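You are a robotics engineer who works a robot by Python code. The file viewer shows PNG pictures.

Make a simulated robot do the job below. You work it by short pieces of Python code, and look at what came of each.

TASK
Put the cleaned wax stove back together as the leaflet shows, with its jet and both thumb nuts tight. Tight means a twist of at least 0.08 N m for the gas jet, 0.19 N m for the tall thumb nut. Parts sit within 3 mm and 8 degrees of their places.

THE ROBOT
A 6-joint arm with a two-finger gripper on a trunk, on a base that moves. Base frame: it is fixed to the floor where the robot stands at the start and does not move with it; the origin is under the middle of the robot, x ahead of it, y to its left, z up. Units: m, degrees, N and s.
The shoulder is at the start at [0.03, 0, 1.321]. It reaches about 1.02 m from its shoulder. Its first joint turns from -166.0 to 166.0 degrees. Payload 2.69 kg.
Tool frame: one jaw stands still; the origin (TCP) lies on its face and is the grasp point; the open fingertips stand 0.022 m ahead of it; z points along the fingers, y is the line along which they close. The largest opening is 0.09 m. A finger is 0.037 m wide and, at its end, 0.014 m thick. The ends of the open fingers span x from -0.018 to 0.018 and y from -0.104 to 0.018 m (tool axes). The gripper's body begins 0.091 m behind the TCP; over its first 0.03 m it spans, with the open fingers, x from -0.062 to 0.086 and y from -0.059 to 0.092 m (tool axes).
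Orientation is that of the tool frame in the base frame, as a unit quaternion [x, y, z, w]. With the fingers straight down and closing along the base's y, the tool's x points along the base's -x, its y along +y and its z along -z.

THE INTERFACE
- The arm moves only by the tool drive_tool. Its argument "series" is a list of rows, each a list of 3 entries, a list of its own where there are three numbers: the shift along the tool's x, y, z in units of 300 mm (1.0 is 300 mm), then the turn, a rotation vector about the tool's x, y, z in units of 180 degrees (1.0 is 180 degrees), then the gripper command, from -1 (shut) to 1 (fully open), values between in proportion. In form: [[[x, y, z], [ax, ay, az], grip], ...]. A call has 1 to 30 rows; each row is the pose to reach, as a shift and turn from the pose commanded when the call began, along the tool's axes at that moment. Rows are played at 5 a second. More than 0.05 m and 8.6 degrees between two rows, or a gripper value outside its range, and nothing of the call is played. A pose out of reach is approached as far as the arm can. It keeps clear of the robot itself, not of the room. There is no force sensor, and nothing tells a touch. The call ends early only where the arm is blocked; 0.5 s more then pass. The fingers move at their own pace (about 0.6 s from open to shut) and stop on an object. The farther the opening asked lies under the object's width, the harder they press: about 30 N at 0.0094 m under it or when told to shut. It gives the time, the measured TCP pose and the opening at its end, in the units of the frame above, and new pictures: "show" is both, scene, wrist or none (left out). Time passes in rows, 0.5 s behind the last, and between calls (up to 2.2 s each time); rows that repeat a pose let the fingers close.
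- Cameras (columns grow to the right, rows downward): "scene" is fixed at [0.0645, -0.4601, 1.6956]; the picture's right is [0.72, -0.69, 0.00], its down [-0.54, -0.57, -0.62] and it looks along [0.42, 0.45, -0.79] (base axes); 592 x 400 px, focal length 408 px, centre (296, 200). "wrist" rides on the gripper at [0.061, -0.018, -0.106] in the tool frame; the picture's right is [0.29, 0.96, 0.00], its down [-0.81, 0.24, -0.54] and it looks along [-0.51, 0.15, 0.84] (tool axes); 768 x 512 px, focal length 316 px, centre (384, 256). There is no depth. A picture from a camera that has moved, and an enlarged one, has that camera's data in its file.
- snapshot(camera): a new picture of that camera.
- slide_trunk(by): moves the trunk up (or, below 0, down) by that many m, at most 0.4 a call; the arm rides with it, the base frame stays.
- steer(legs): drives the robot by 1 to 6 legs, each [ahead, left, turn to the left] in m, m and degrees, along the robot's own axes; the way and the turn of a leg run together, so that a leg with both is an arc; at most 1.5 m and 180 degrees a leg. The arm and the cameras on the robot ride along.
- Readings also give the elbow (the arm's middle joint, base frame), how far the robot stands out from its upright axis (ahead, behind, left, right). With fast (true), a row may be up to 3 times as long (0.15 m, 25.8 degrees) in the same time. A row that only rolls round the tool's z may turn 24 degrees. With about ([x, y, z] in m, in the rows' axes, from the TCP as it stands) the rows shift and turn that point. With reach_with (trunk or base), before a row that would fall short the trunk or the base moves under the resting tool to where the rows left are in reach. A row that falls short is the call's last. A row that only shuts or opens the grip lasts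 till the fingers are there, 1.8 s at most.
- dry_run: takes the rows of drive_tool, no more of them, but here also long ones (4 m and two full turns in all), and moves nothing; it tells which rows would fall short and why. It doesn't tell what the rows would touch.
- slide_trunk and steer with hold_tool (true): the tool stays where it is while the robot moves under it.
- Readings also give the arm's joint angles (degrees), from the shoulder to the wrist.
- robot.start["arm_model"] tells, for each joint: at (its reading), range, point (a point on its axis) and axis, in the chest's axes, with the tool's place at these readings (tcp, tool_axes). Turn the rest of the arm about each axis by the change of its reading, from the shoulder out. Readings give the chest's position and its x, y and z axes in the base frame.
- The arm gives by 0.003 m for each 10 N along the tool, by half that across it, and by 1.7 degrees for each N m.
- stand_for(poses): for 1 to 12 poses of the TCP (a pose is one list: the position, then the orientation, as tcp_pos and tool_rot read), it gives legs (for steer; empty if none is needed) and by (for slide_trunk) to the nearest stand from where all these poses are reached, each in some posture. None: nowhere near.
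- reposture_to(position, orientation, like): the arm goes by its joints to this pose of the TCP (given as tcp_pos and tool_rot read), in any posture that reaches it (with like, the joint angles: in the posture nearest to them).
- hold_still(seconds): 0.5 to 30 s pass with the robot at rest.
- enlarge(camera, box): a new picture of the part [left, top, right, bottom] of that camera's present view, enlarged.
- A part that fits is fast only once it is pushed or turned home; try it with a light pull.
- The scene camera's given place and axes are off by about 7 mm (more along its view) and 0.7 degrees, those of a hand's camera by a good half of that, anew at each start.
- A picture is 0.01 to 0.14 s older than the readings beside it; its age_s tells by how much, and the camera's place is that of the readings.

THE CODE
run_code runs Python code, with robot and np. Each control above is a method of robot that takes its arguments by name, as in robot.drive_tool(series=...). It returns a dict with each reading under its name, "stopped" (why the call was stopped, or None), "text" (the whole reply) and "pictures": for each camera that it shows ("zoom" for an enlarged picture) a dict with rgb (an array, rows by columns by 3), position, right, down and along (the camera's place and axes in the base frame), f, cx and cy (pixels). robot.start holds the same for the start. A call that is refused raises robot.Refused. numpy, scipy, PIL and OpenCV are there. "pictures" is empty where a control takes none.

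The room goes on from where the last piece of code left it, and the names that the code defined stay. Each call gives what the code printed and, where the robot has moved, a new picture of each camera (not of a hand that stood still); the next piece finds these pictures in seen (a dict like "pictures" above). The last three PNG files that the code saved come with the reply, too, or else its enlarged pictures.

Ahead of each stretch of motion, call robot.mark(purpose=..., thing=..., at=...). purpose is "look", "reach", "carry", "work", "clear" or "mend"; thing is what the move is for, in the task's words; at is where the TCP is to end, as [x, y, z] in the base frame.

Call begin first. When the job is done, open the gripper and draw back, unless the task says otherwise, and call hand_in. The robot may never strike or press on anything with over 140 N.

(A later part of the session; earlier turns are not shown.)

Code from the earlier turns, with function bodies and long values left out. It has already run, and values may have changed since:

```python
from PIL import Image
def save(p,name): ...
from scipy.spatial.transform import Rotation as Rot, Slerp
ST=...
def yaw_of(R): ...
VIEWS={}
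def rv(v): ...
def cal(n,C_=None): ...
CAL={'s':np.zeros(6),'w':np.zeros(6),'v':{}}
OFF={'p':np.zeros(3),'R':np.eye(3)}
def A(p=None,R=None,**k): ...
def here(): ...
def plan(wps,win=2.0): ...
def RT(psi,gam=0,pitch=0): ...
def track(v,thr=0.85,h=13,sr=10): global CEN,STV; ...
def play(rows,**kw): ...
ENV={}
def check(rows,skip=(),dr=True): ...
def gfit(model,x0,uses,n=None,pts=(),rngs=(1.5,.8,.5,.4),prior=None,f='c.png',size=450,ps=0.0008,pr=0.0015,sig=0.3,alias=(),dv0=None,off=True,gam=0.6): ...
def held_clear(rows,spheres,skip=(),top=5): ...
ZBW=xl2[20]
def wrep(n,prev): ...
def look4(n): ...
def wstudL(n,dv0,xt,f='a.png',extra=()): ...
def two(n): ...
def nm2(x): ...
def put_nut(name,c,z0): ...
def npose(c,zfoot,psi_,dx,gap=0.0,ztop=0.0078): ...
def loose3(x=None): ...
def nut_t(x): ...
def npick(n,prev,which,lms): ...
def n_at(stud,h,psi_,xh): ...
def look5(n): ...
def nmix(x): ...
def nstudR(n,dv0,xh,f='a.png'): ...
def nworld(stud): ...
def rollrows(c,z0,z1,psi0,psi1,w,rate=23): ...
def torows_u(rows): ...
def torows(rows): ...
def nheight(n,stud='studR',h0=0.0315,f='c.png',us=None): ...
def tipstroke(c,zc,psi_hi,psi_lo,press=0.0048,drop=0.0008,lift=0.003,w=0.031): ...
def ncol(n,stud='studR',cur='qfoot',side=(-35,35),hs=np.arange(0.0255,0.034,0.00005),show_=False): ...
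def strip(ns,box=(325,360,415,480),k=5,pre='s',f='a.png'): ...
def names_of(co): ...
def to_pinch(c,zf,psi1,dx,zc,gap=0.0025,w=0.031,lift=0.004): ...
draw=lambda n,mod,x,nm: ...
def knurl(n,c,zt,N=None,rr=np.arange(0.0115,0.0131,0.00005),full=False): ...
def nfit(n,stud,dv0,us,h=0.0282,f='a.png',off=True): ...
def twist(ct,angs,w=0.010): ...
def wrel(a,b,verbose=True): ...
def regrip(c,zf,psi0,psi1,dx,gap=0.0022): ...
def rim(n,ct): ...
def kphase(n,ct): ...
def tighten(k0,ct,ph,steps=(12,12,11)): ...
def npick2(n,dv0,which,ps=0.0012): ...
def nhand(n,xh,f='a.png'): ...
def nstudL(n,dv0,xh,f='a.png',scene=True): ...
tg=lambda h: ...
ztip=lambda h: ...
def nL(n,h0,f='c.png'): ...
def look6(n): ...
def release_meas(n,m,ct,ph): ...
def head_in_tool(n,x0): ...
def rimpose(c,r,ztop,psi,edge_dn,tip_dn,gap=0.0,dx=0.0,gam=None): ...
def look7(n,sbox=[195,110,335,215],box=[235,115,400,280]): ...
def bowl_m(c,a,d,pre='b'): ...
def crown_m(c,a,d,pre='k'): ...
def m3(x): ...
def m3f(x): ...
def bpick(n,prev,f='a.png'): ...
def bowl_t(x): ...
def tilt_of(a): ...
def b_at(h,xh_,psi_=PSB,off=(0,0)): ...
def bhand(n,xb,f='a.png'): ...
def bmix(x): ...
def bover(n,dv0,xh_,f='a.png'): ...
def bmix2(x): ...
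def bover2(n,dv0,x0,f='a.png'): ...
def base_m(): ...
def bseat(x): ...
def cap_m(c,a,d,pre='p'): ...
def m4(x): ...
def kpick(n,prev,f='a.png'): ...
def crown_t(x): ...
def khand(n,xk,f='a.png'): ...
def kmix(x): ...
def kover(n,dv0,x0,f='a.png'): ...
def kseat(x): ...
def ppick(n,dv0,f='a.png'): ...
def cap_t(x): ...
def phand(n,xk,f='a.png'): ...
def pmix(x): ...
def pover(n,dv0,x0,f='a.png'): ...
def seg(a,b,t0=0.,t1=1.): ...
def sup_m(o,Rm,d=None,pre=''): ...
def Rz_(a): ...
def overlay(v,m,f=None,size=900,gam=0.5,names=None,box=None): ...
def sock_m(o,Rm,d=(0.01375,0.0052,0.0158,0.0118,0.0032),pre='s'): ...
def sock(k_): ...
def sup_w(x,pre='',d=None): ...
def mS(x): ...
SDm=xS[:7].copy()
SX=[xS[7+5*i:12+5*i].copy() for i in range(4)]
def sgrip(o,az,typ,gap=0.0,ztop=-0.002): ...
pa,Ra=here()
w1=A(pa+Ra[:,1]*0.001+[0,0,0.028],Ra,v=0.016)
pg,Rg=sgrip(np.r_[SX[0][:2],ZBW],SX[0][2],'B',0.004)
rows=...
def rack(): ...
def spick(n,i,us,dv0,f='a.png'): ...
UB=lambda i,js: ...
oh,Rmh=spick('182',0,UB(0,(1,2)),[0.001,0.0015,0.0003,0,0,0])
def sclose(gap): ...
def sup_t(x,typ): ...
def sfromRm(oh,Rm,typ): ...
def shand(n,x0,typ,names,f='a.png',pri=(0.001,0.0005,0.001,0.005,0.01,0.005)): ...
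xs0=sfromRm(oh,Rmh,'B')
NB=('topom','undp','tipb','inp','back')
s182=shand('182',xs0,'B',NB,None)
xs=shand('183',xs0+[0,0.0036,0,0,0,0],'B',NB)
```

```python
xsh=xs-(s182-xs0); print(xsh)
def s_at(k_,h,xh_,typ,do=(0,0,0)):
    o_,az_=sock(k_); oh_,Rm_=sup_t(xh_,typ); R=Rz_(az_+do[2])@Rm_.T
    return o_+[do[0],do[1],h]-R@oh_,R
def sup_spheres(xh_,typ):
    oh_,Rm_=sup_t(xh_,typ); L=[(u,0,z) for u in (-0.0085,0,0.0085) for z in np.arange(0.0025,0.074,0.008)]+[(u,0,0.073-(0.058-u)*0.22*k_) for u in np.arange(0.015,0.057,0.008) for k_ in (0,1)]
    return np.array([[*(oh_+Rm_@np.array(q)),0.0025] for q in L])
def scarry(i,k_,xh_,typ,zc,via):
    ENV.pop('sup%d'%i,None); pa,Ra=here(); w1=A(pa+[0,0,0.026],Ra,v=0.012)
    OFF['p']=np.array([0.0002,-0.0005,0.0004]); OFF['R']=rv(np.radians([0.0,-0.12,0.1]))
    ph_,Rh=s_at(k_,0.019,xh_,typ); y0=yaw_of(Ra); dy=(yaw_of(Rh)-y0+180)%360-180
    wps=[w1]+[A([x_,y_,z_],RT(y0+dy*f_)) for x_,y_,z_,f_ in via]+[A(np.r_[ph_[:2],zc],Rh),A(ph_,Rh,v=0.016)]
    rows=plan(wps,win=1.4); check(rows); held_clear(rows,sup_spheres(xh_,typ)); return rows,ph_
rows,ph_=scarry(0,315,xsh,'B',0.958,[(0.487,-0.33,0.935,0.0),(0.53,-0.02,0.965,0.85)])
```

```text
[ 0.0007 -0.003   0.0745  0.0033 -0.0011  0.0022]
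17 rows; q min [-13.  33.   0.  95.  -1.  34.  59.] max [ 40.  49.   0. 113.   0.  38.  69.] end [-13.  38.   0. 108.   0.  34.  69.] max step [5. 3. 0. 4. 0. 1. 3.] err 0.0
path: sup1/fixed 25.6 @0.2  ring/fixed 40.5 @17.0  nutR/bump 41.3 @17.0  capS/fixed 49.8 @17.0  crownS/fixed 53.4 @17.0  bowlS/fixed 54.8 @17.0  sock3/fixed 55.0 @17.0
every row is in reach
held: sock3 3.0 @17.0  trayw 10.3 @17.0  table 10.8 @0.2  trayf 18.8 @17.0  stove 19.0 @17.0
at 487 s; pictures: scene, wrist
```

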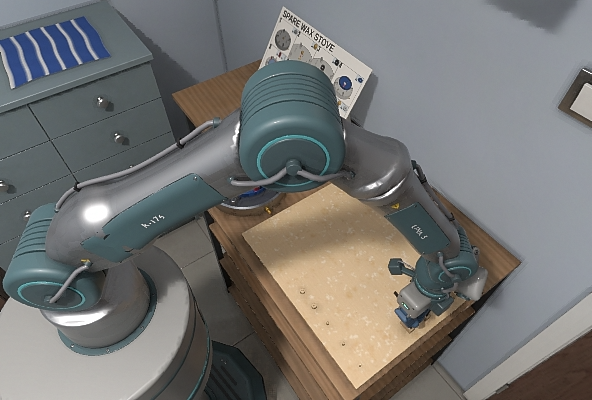

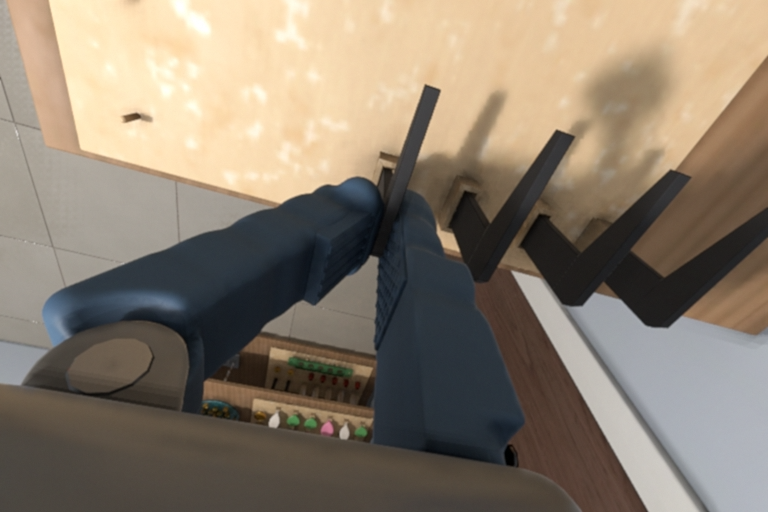

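```python
def scarry(i,k_,xh_,typ,zc,via,do=(0,0,0)):
    ENV.pop('sup%d'%i,None); pa,Ra=here(); w1=A(pa+[0,0,0.033],Ra,v=0.014)
    OFF['p']=np.array([0.0002,-0.0005,0.0004]); OFF['R']=rv(np.radians([0.0,-0.12,0.1]))
    ph_,Rh=s_at(k_,0.0195,xh_,typ,do); y0=yaw_of(Ra); dy=(yaw_of(Rh)-y0+180)%360-180
    wps=[w1]+[A([x_,y_,z_],RT(y0+dy*f_)) for x_,y_,z_,f_ in via]+[A(np.r_[ph_[:2],zc],Rh),A(ph_,Rh,v=0.016)]
    rows=plan(wps,win=1.4); check(rows); held_clear(rows,sup_spheres(xh_,typ)); return rows,ph_
rows,ph_=scarry(0,315,xsh,'B',0.958,[(0.487,-0.33,0.938,0.0),(0.53,-0.02,0.965,0.85)])
robot.mark(purpose='carry',thing='pot support',at=[float(v) for v in ph_-[0,0,0.0195]])
play(rows); look7('184',box=[330,60,460,280]); track('s184'); save(VIEWS['z184'],'a.png'); save(VIEWS['s184'],'b.png')
```

```text
17 rows; q min [-13.  33.   0.  95.  -1.  34.  59.] max [ 40.  49.   0. 113.   0.  38.  69.] end [-13.  38.   0. 108.   0.  34.  69.] max step [5. 3. 0. 4. 0. 1. 3.] err 0.0
path: sup1/fixed 25.6 @0.2  ring/fixed 40.8 @17.0  nutR/bump 41.7 @17.0  capS/fixed 50.0 @17.0  crownS/fixed 53.6 @17.0  bowlS/fixed 55.0 @17.0  sock3/fixed 55.5 @17.0
every row is in reach
held: sock3 3.5 @17.0  trayw 10.7 @17.0  table 10.8 @0.2  trayf 19.3 @17.0  stove 19.5 @17.0
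t 490.9 tcp [0.5454 0.109  0.9378] yaw -56.7 open 0.0054 | meas-cmd mm [ 1.1 -3.4  1.6] deg [-0.    0.05  0.16] q [-12.0, 38.1, 0.0, 108.3, 0.3, 33.4, 68.5] 
stove shift mm [ -9.72 -21.73] turn deg -3.96 16 feat, res 0.15
at 491 s; pictures: scene, wrist, a.png, b.png
```

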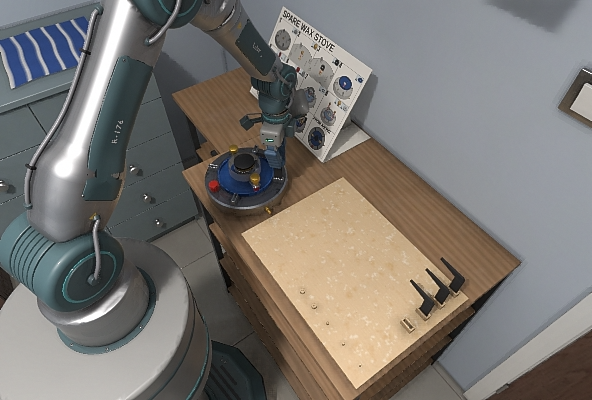

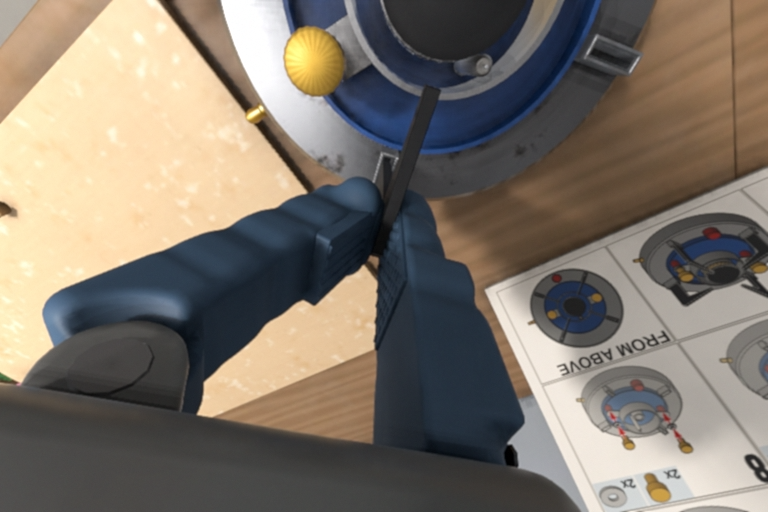

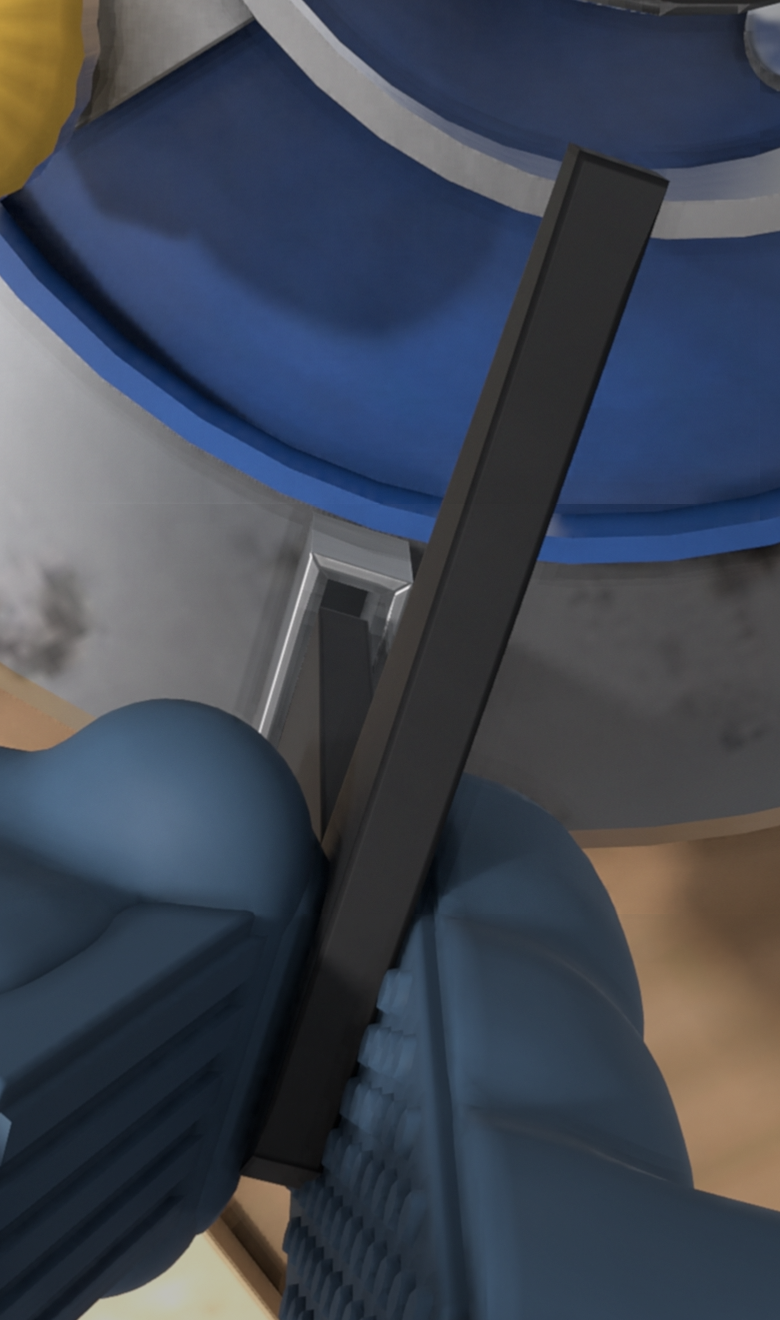

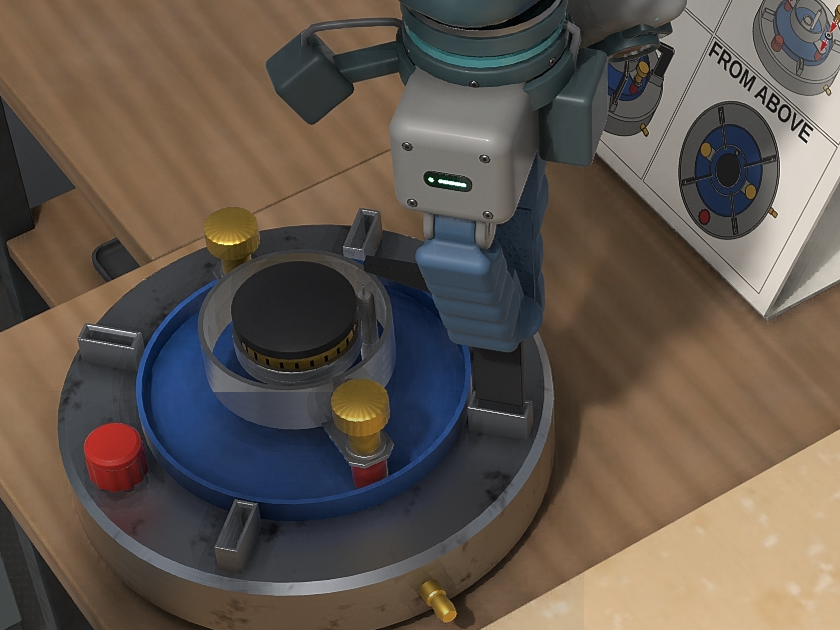

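```python
def smix(k_,typ):
    def mod(x):
        m=base_m(); m.update({'h'+a:b for a,b in sup_m(*sup_t(x[:6],typ)).items()})
        o_,az_=sock(k_); Rm=Rz_(az_); m.update(sock_m(o_+Rm@np.r_[x[6:8],0],Rm)); return m
    return mod
def sover(n,k_,typ,dv0,x0,us,f='a.png',size=480):
    V={'w':'w'+n,'z':'z'+n,'s':'s'+n,'tz':'t:z'+n,'ts':'t:s'+n}
    x=gfit(smix(k_,typ),x0,[(V[u[0]],u[1],u[2] if len(u)>2 else 'R') for u in us],n,dv0=dv0,alias=['z'+n],rngs=(1.5,1.0,.6,.4,.4),f=f,size=size,ps=0.0015,pr=0.002,prior=lambda x:(x-x0)/np.r_[0.0005,0.0005,0.0004,0.005,0.006,0.005,0.0006,0.0006])
    p,R=cal('w'+n)['tool']; oh_,Rm_=sup_t(x[:6],typ); o_,az_=sock(k_); Rs=Rz_(az_); e=Rs.T@(p+R@oh_-o_)-np.r_[x[6:8],0]; rr=np.degrees(Rot.from_matrix(Rs.T@R@Rm_).as_rotvec())
    print('foot in socket frame (in, across, up)',(e*1e3).round(2),'turn',rr.round(2)); return x,e,rr
U315=[('w','shtop',(-60,60)),('w','Rht',(0,359)),('w','ttop',(-80,-25)),('w','ttop',(20,70)),('z','sltp'),('z','setp'),('z','svpp'),('z','svpm'),('tz','htopom'),('tz','hundp'),('tz','htipb'),('tz','hinlp'),('tz','hendi'),('s','svpp'),('s','svmp'),('s','slbp'),('ts','hinlp'),('ts','houtlm')]
x5,e,rr=sover('184',315,'B',[0,0.001,0,0,0,0],np.r_[xsh,0,0],U315)
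m=smix(315,'B')(x5); overlay('z184',m,'b.png',800,names=[k_ for k_ in m if k_[0]=='s' and k_[1]!='h' and k_[1]!='t']); overlay('s184',m,'c.png',800,names=[k_ for k_ in m if k_[0]=='s' and k_[1]!='h' and k_[1]!='t'])
```

```text
fit [ 0.0015 -0.0038  0.0741  0.012   0.0109  0.0061  0.     -0.0001] res 0.058 dv [-0.4   1.63  0.52] [ 0.12 -0.04  0.02]
OFF [ 0.17 -1.3   1.39] [ 0.18 -0.03  0.16]
foot in socket frame (in, across, up) [ 0.29  1.13 20.85] turn [ 0.48 -0.88 -0.06]
at 491 s; pictures: b.png, c.png
```

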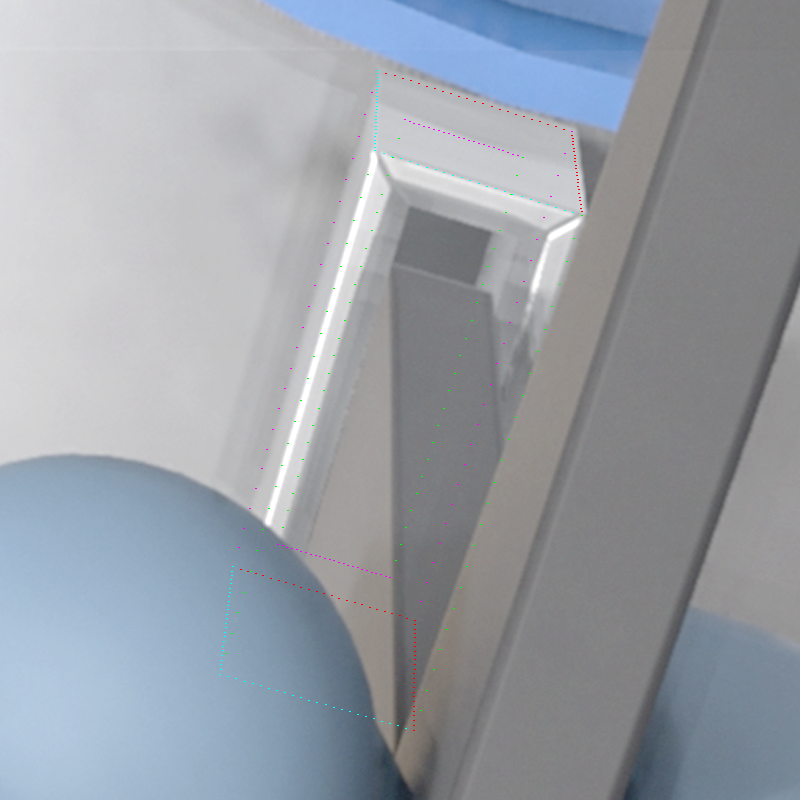

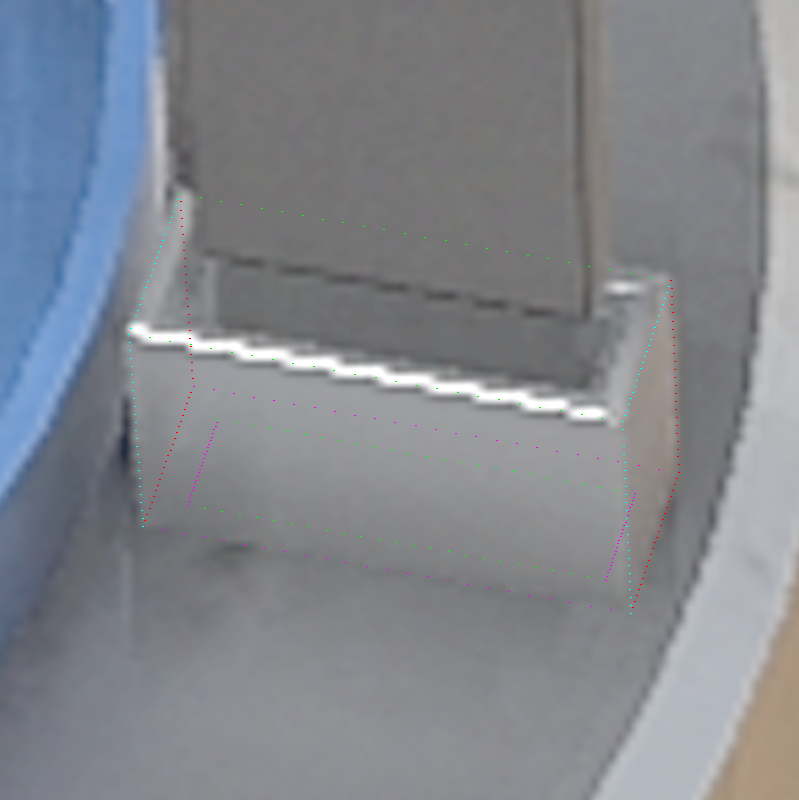

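```python
def sshow(n,x,k_,typ,f='a.png'):
    m=smix(k_,typ)(x); nm=['hinlp','hinlm','houtlp','houtlm','hbotp','hbotm','hendi','hendo']
    ims=[overlay('t:z'+n,m,None,800,names=nm),overlay('t:s'+n,m,None,800,names=nm)]
    o=Image.new('RGB',(1600,800)); [o.paste(im,(i*800,0)) for i,im in enumerate(ims)]; o.save(f)
sshow('184',x5,315,'B')
```

```text
at 491 s; pictures: a.png
```

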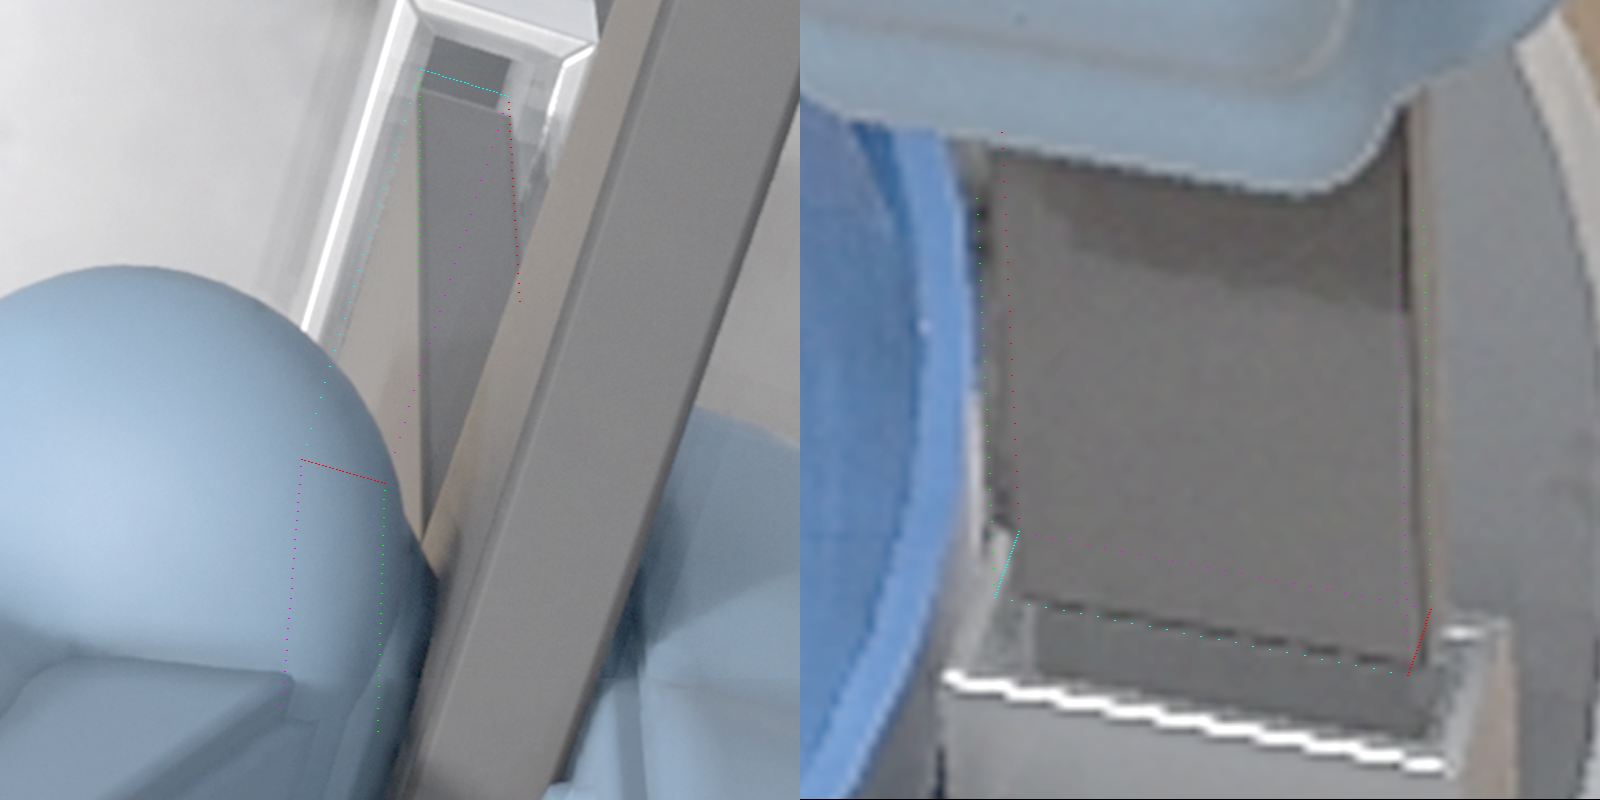

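```python
_sup_m=sup_m
def sup_m(o,Rm,d=None,pre=''):
    m=_sup_m(o,Rm,d,pre); d=SDm if d is None else d; a,t=d[:2]; P=lambda u,n_,z:o+Rm@np.array([u,n_,z])
    for f,n_ in (('p',t),('m',-t)):
        m[pre+'inl'+f]=seg(P(a,n_,0.005),P(a,n_,0.024)); m[pre+'outl'+f]=seg(P(-a,n_,0.005),P(-a,n_,0.028)); m[pre+'bot'+f]=seg(P(-a+0.002,n_,0),P(a-0.002,n_,0))
    return m
U315=[('w','shtop',(-60,60)),('w','Rht',(0,359)),('w','ttop',(-80,-25)),('w','ttop',(20,70)),('z','sltp'),('z','setp'),('z','svpp'),('z','svpm'),('tz','htopom'),('tz','hundp'),('tz','htipb'),('tz','hinlp'),('tz','hinlm'),('s','svpp'),('s','svmp'),('s','slbp'),('ts','hinlp'),('ts','houtlm'),('ts','hbotp')]
x5,e,rr=sover('184',315,'B',CAL['v']['w184'],np.r_[xsh,0,0],U315,f=None); sshow('184',x5,315,'B')
```

```text
fit [ 0.0015 -0.0036  0.0739  0.0107  0.0107  0.0045  0.0001 -0.0004] res 0.063 dv [-0.3   1.97  1.18] [ 0.1  -0.03  0.07]
OFF [ 0.27 -0.96  2.05] [ 0.15 -0.02  0.21]
foot in socket frame (in, across, up) [ 0.44  1.01 21.72] turn [ 0.43 -0.86  0.09]
at 491 s; pictures: a.png
```

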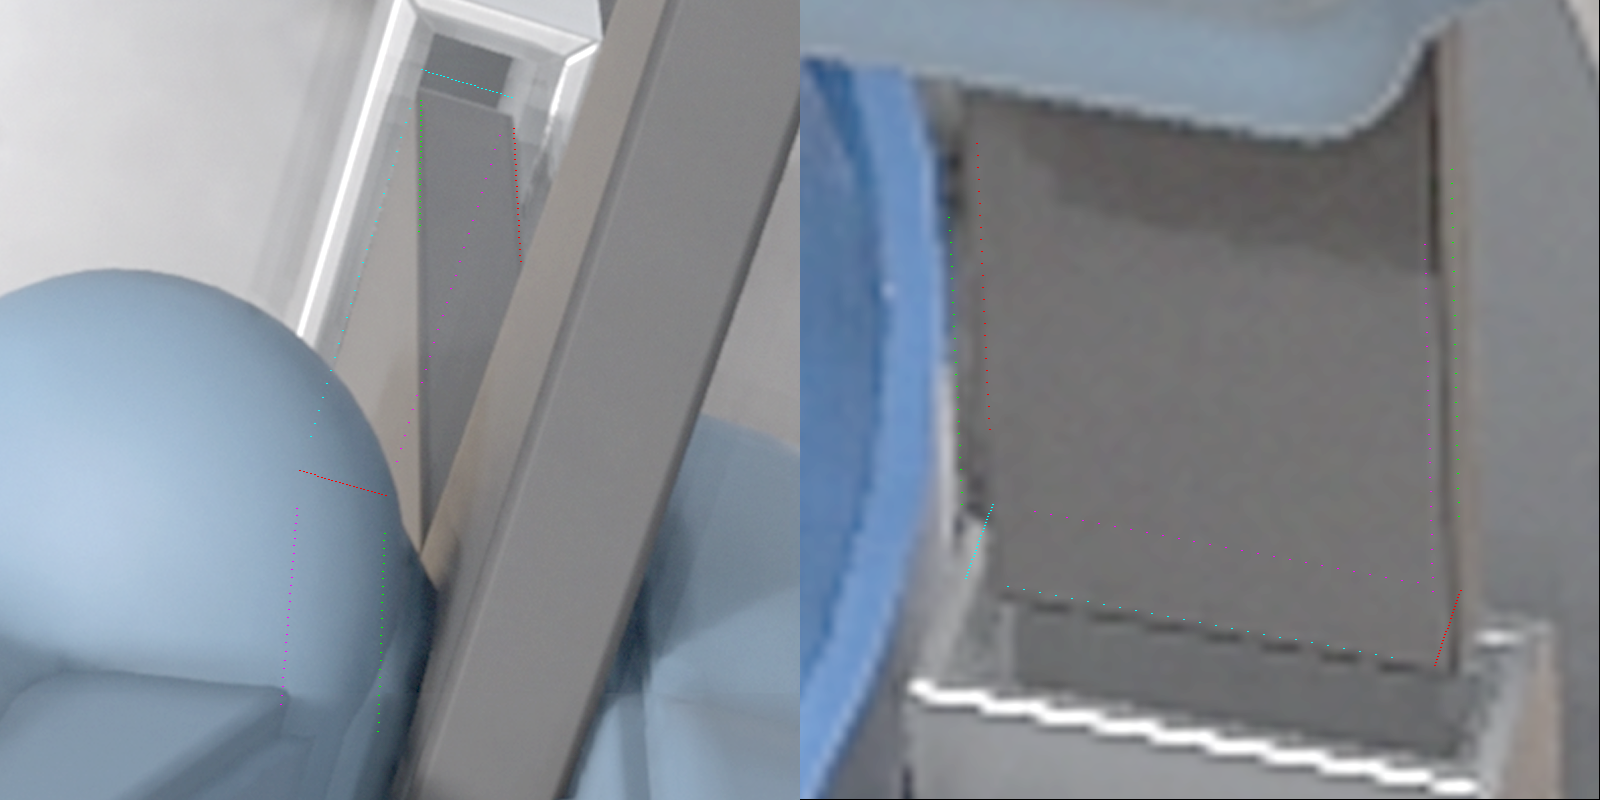

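```python
o_,az_=sock(315); Rs=Rz_(az_); d=-Rs[:,1]*0.001
play([(ST['p']+d-[0,0,dz],ST['R'],0.0) for dz in (0.002,0.006,0.011)]); look7('185',box=[330,60,460,280]); track('s185')
UIN=lambda us:[u for u in us if u[1] not in ('hbotp','hinlp','hinlm','houtlm','houtlp','hbotm')]
x6,e,rr=sover('185',315,'B',CAL['v']['w184'],np.r_[xsh,0,0],UIN(U315),f=None); strip(('184','185'),(430,300,580,460),5); strip(('184','185'),(200,450,480,800),2.5,'z','b.png')
```

```text
t 491.9 tcp [0.5448 0.1097 0.9254] yaw -56.7 open 0.0054 | meas-cmd mm [-0.3 -3.2  0.2] deg [-0.16  0.    0.16] q [-12.2, 39.5, 0.0, 108.1, 0.1, 32.2, 68.9] 
stove shift mm [ -9.76 -21.58] turn deg -3.85 17 feat, res 0.22
fit [ 0.0007 -0.003   0.0744  0.0052  0.0005  0.0025 -0.0002  0.0002] res 0.052 dv [0.32 1.81 0.56] [0.09 0.13 0.14]
OFF [-0.28 -0.34  0.72] [-0.02  0.1   0.22]
foot in socket frame (in, across, up) [ 0.47 -0.64  8.91] turn [ 0.31 -0.2   0.11]
at 492 s; pictures: scene, wrist, a.png, b.png
```

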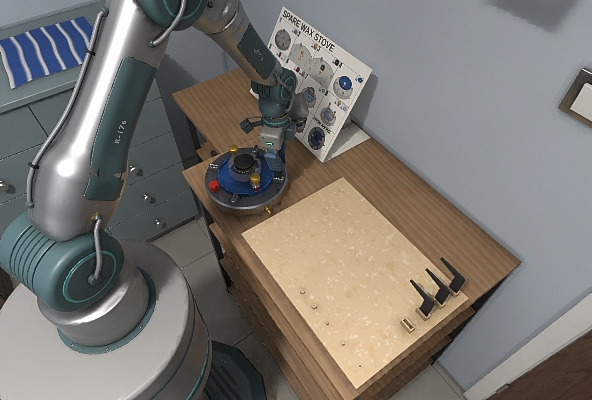

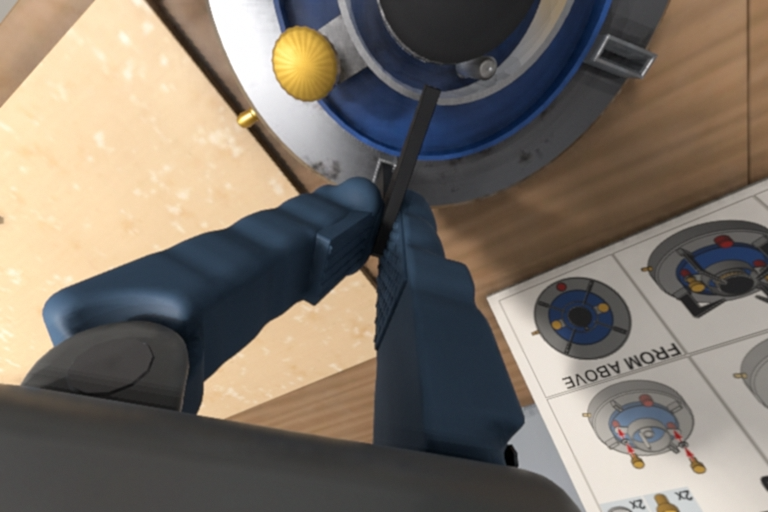

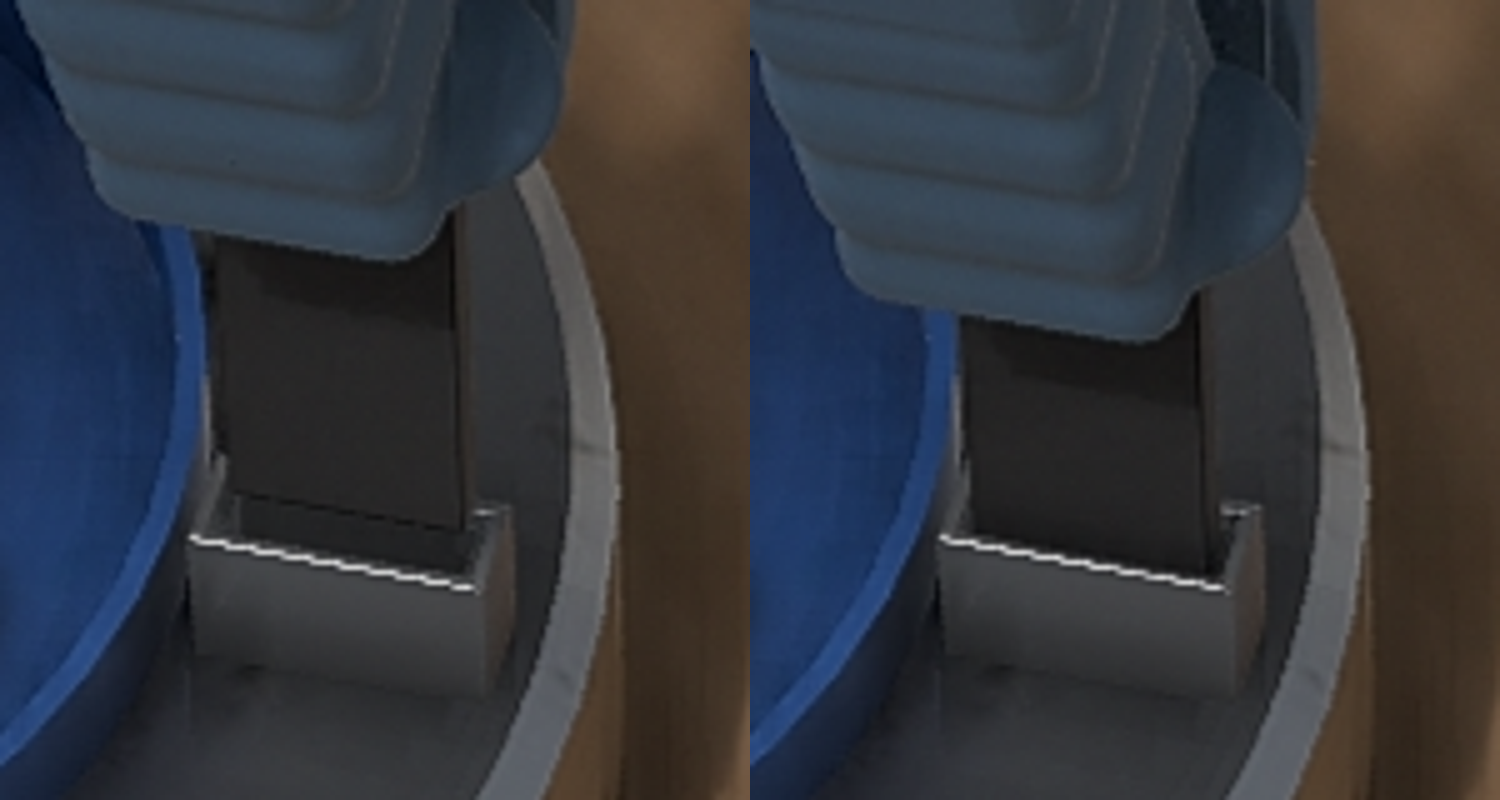

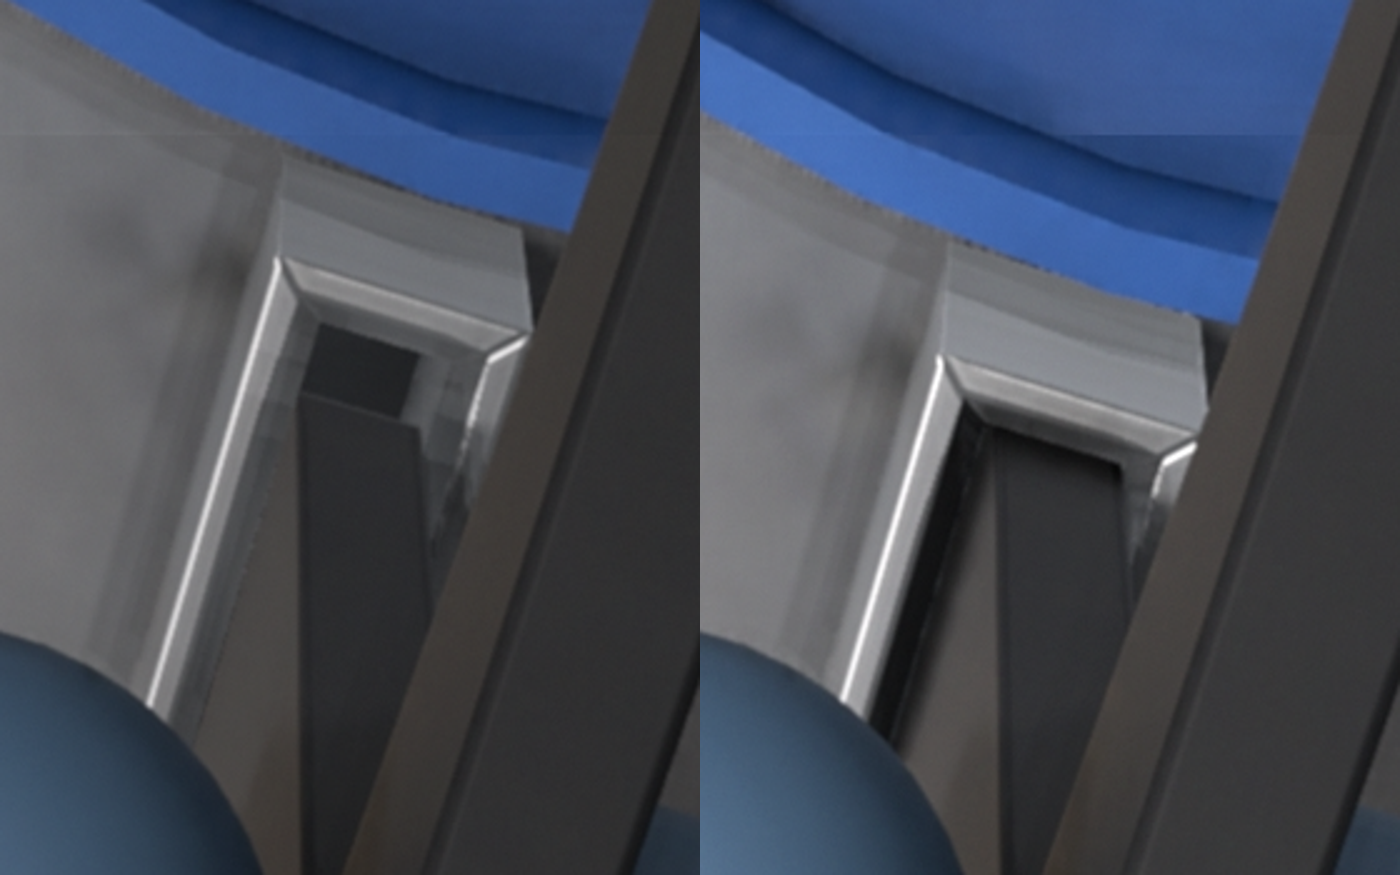

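```python
d=Rs[:,1]*0.0003
play([(ST['p']+d-[0,0,dz],ST['R'],0.0) for dz in (0.005,0.010,0.0138)]); look7('186',box=[330,60,460,280]); track('s186')
x6,e,rr=sover('186',315,'B',CAL['v']['w185'],np.r_[xsh,0,0],UIN(U315),f='a.png',size=380)
```

```text
t 492.7 tcp [0.5445 0.1102 0.9183] yaw -56.7 open 0.0054 | meas-cmd mm [-0.4 -2.5  6.9] deg [-0.06 -0.05  0.16] q [-12.2, 40.5, 0.0, 107.9, 0.0, 31.3, 69.0] 
stove shift mm [ -9.74 -21.58] turn deg -3.87 17 feat, res 0.15
fit [ 0.0007 -0.003   0.0744  0.005   0.0004  0.0022 -0.0002  0.0001] res 0.052 dv [-0.13  1.24 -0.13] [ 0.12 -0.01  0.03]
OFF [-0.01 -0.07  6.24] [ 0.   -0.08  0.21]
foot in socket frame (in, across, up) [ 0.48 -0.79  0.61] turn [ 0.13 -0.11  0.13]
at 493 s; pictures: scene, wrist, a.png
```

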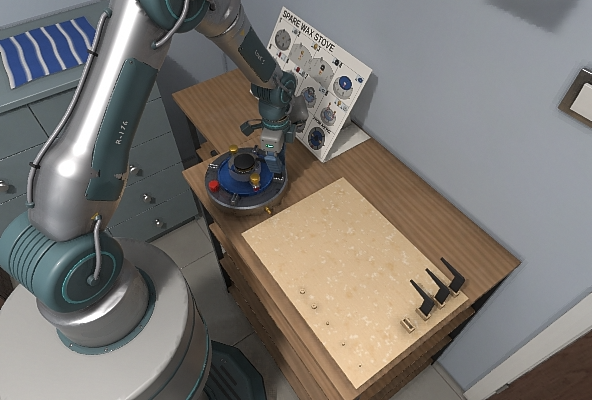

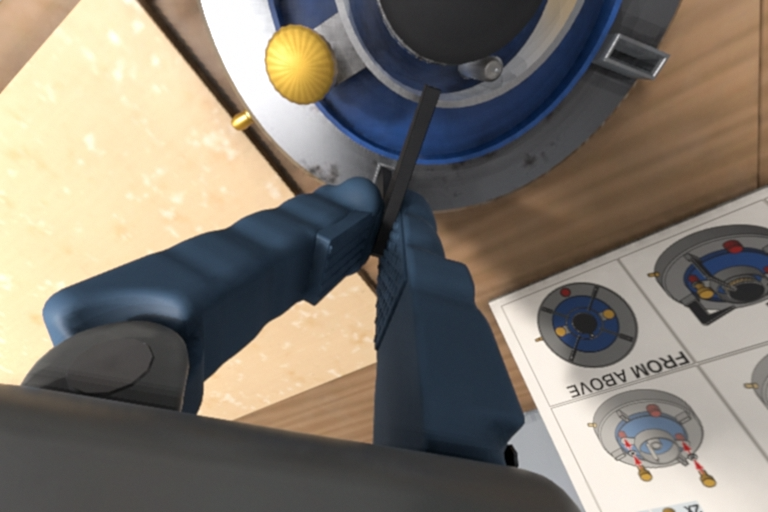

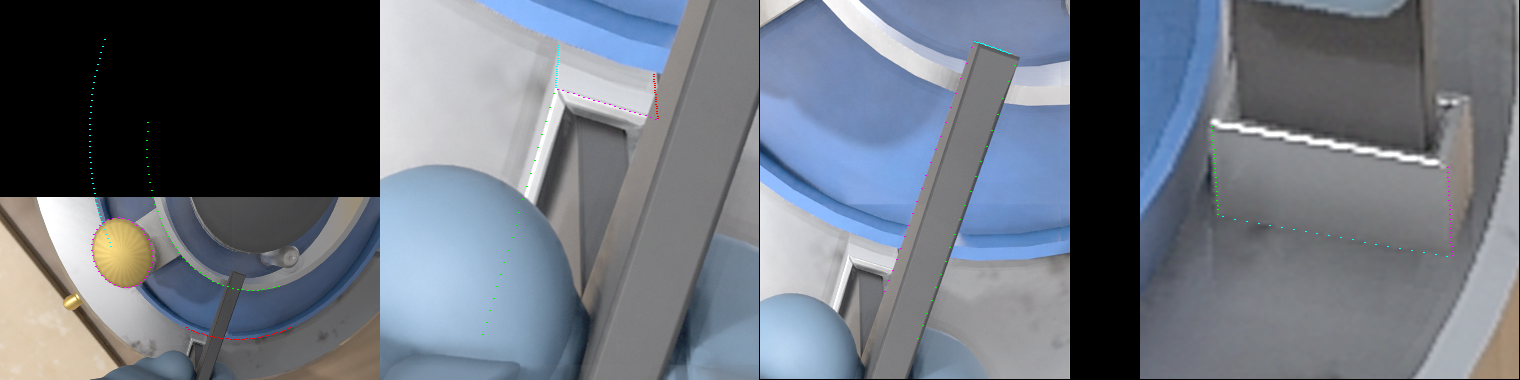

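```python
def put_sup(name,k_):
    o_,az_=sock(k_); Rm=Rz_(az_)
    def f(X,o_=o_,Rm=Rm):
        Y=(X-o_)@Rm
        def box(c,h): d=np.abs(Y-c)-h; return np.linalg.norm(np.maximum(d,0),axis=1)+np.minimum(d.max(1),0)
        return np.minimum(box([0,0,0.038],[0.011,0.0025,0.038]),box([0.0235,0,0.068],[0.0345,0.0025,0.008]))
    ENV[name]=f
def sleave(k_,unload):
    put_sup('S%d'%k_,k_); R_=ST['R']; p_=ST['p']+[0,0,unload]; OFF['p'][2]=0.0007
    return [(p_,R_,0.0),(p_,R_,0.016),(p_,R_,0.016),(p_+R_[:,1]*0.0035+[0,0,0.002],R_,0.016)]
def sreach(rows0,i,typ,via,off):
    keep=dict(ST); ST['p'],ST['R'],ST['w']=rows0[-1]; pa,Ra=here(); w1=A(pa+[0,0,0.048],Ra,v=0.022); y0=yaw_of(Ra)
    check0=[(p,R,w) for p,R,w in rows0]
    OFF['p']=np.array(off); OFF['R']=rv(np.radians([0.1,-0.04,0.05]))
    pg,Rg=sgrip(np.r_[SX[i][:2],ZBW],SX[i][2],typ,0.004); dy=(yaw_of(Rg)-y0+180)%360-180
    rows=plan([w1]+[A([x_,y_,z_],RT(y0+dy*f_)) for x_,y_,z_,f_ in via]+[A(pg+[0,0.04,0.055],Rg),A(pg+[0,0,0.045],Rg,v=0.035),A(pg,Rg,v=0.02)],win=1.4); ST.update(keep)
    check(rows0+rows); return rows,pg
r0=sleave(315,0.005); rows,pg=sreach(r0,1,'B',[(0.545,0.03,0.975,0.1)],[0.0012,0.001,0.0015])
robot.mark(purpose='clear',thing='pot support',at=[0.548,0.113,0.968]); play(r0+rows[:2])
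robot.mark(purpose='reach',thing='second pot support',at=[float(v) for v in pg]); play(rows[2:])
look7('187',[380,240,480,345],[330,60,460,280]); oh,Rmh=spick('187',1,UB(1,(2,3)),CAL['v']['w182'])
```

```text
22 rows; q min [-12.  33.   0.  83.  -0.  32.  61.] max [ 38.  55.   0. 110.   0.  45.  69.] end [38. 55.  0. 83. -0. 42. 61.] max step [5. 3. 0. 5. 0. 2. 2.] err 0.0
path: S315/edge -7.1 @0.2  sup1/fixed 3.3 @21.0  sup2/fixed 21.0 @22.0  nutR/tip 22.3 @1.8  sock3/fixed 32.0 @0.2  ring/tip 32.8 @0.2  trayw/fixed 36.2 @0.2
every row is in reach
t 494.8 tcp [0.5476 0.1124 0.9468] yaw -56.7 open 0.0159 | meas-cmd mm [-0.2 -2.3  0.8] deg [-0.16  0.    0.16] q [-12.2, 37.5, 0.0, 107.5, 0.0, 34.8, 69.0] 
t 499.2 tcp [ 0.5317 -0.3899  0.8841] yaw -98.4 open 0.0159 | meas-cmd mm [-0.3 -1.9  2.4] deg [0.27 0.11 0.15] q [37.9, 54.4, 0.0, 83.8, 0.1, 41.7, 60.5] 
fit [0.] res 0.035 dv [1.48 1.85 0.11] [-0.03 -0.09 -0.03]
OFF [1.29 0.65 1.72] [ 0.2  -0.02  0.13]
top over leg in tool [ 2.44 -6.31 -1.77] normal in tool [ 0.0013 -1.     -0.0015]
at 499 s; pictures: scene, wrist, a.png
```

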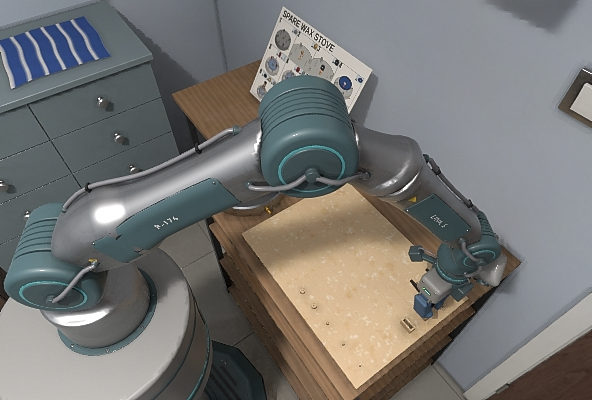

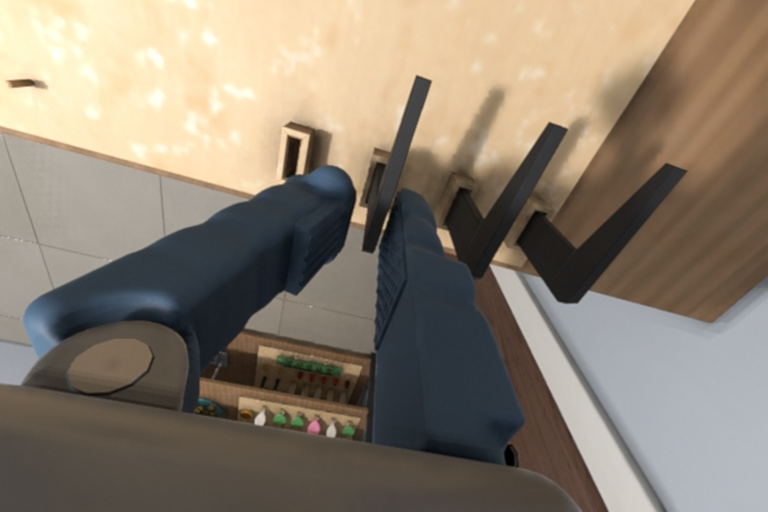

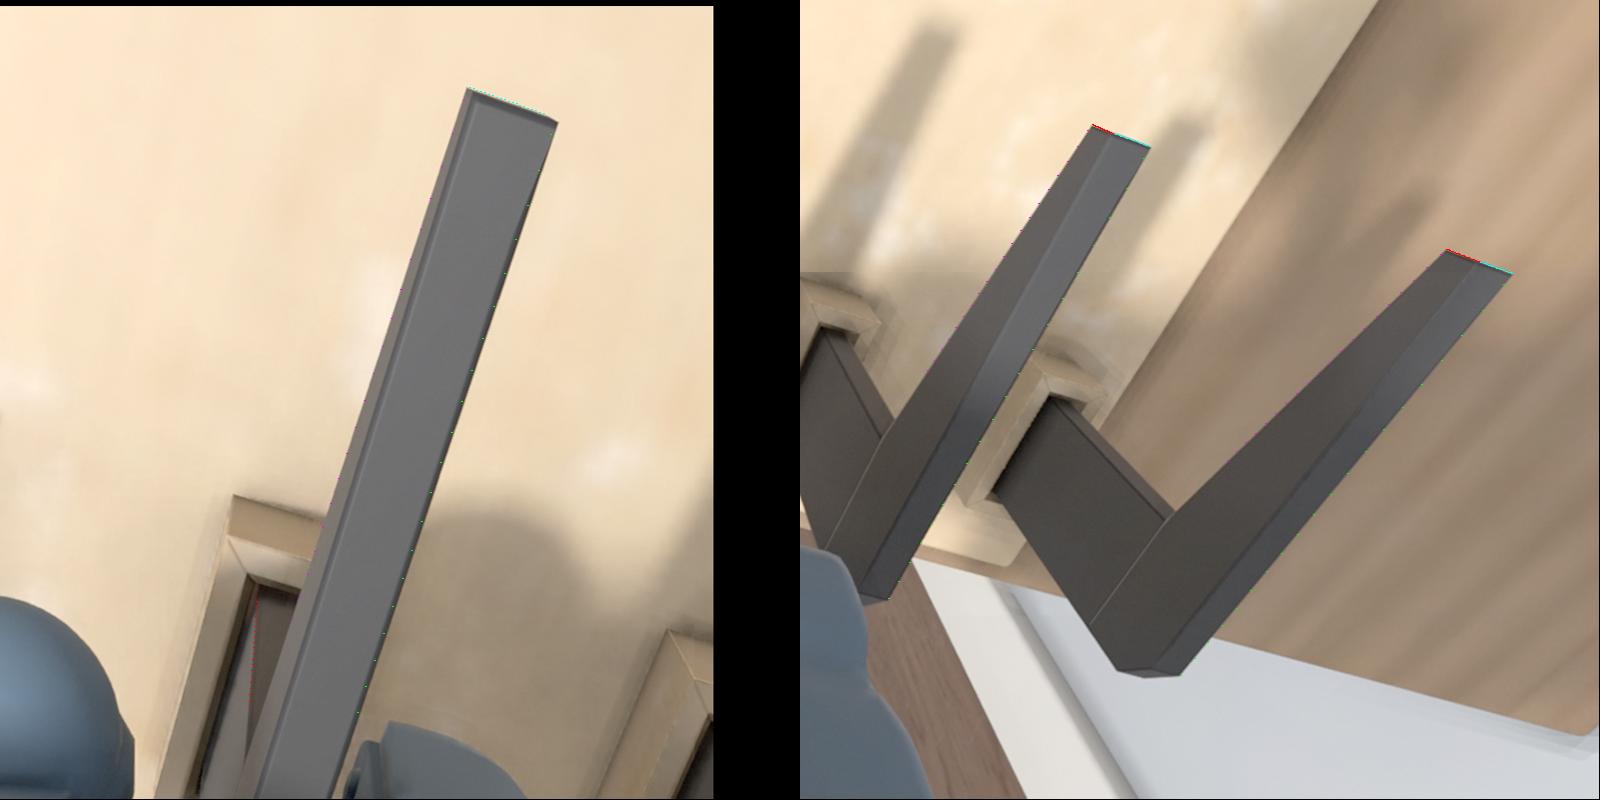

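```python
sclose(0.0038); look7('188',[380,240,480,345],[330,60,460,280])
xs0=sfromRm(oh,Rmh,'B'); s187=shand('187',xs0,'B',NB,None); xs=shand('188',xs0+[0,0.0036,0,0,0,0],'B',NB,None); xsh=xs-(s187-xs0); print(xsh)
rows,ph_=scarry(1,45,xsh,'B',0.962,[(0.534,-0.345,0.945,0.0),(0.60,0.10,0.975,0.80),(0.585,0.21,0.97,0.99)])
```

```text
t 500.8 tcp [ 0.5273 -0.3906  0.8823] yaw -98.5 open 0.0051 | meas-cmd mm [-1.  -3.1  0.6] deg [-0.09 -0.35  0.08] q [38.1, 53.8, 0.0, 85.3, 0.1, 40.4, 60.3] 
fit [ 0.0023 -0.0065  0.0726  0.0015 -0.0012 -0.0002] res 0.022
fit [ 0.0025 -0.0031  0.0725  0.0044 -0.0056  0.0009] res 0.019
[ 0.0024 -0.003   0.0737  0.0044 -0.0072  0.0024]
24 rows; q min [-25.  38.   0.  85.  -0.  39. -10.] max [ 38.  53.   0. 103.   0.  45.  63.] end [-25.  45.   0.  93.   0.  42.  -9.] max step [4. 3. 0. 3. 0. 1. 5.] err 0.0
path: sup2/fixed 25.5 @0.2  nutL/fixed 39.3 @24.0  ring/fixed 42.1 @24.0  S315/fixed 44.2 @18.2  capS/fixed 53.3 @24.0  sock0/fixed 54.7 @24.0  studL/fixed 55.9 @24.0
every row is in reach
held: sock0 3.5 @24.0  trayw 10.7 @24.0  table 10.8 @0.2  trayf 19.3 @24.0  stove 19.5 @24.0
at 501 s; pictures: scene, wrist, 5297_zoom.png, 5298_zoom.png, 5299_zoom.png
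```

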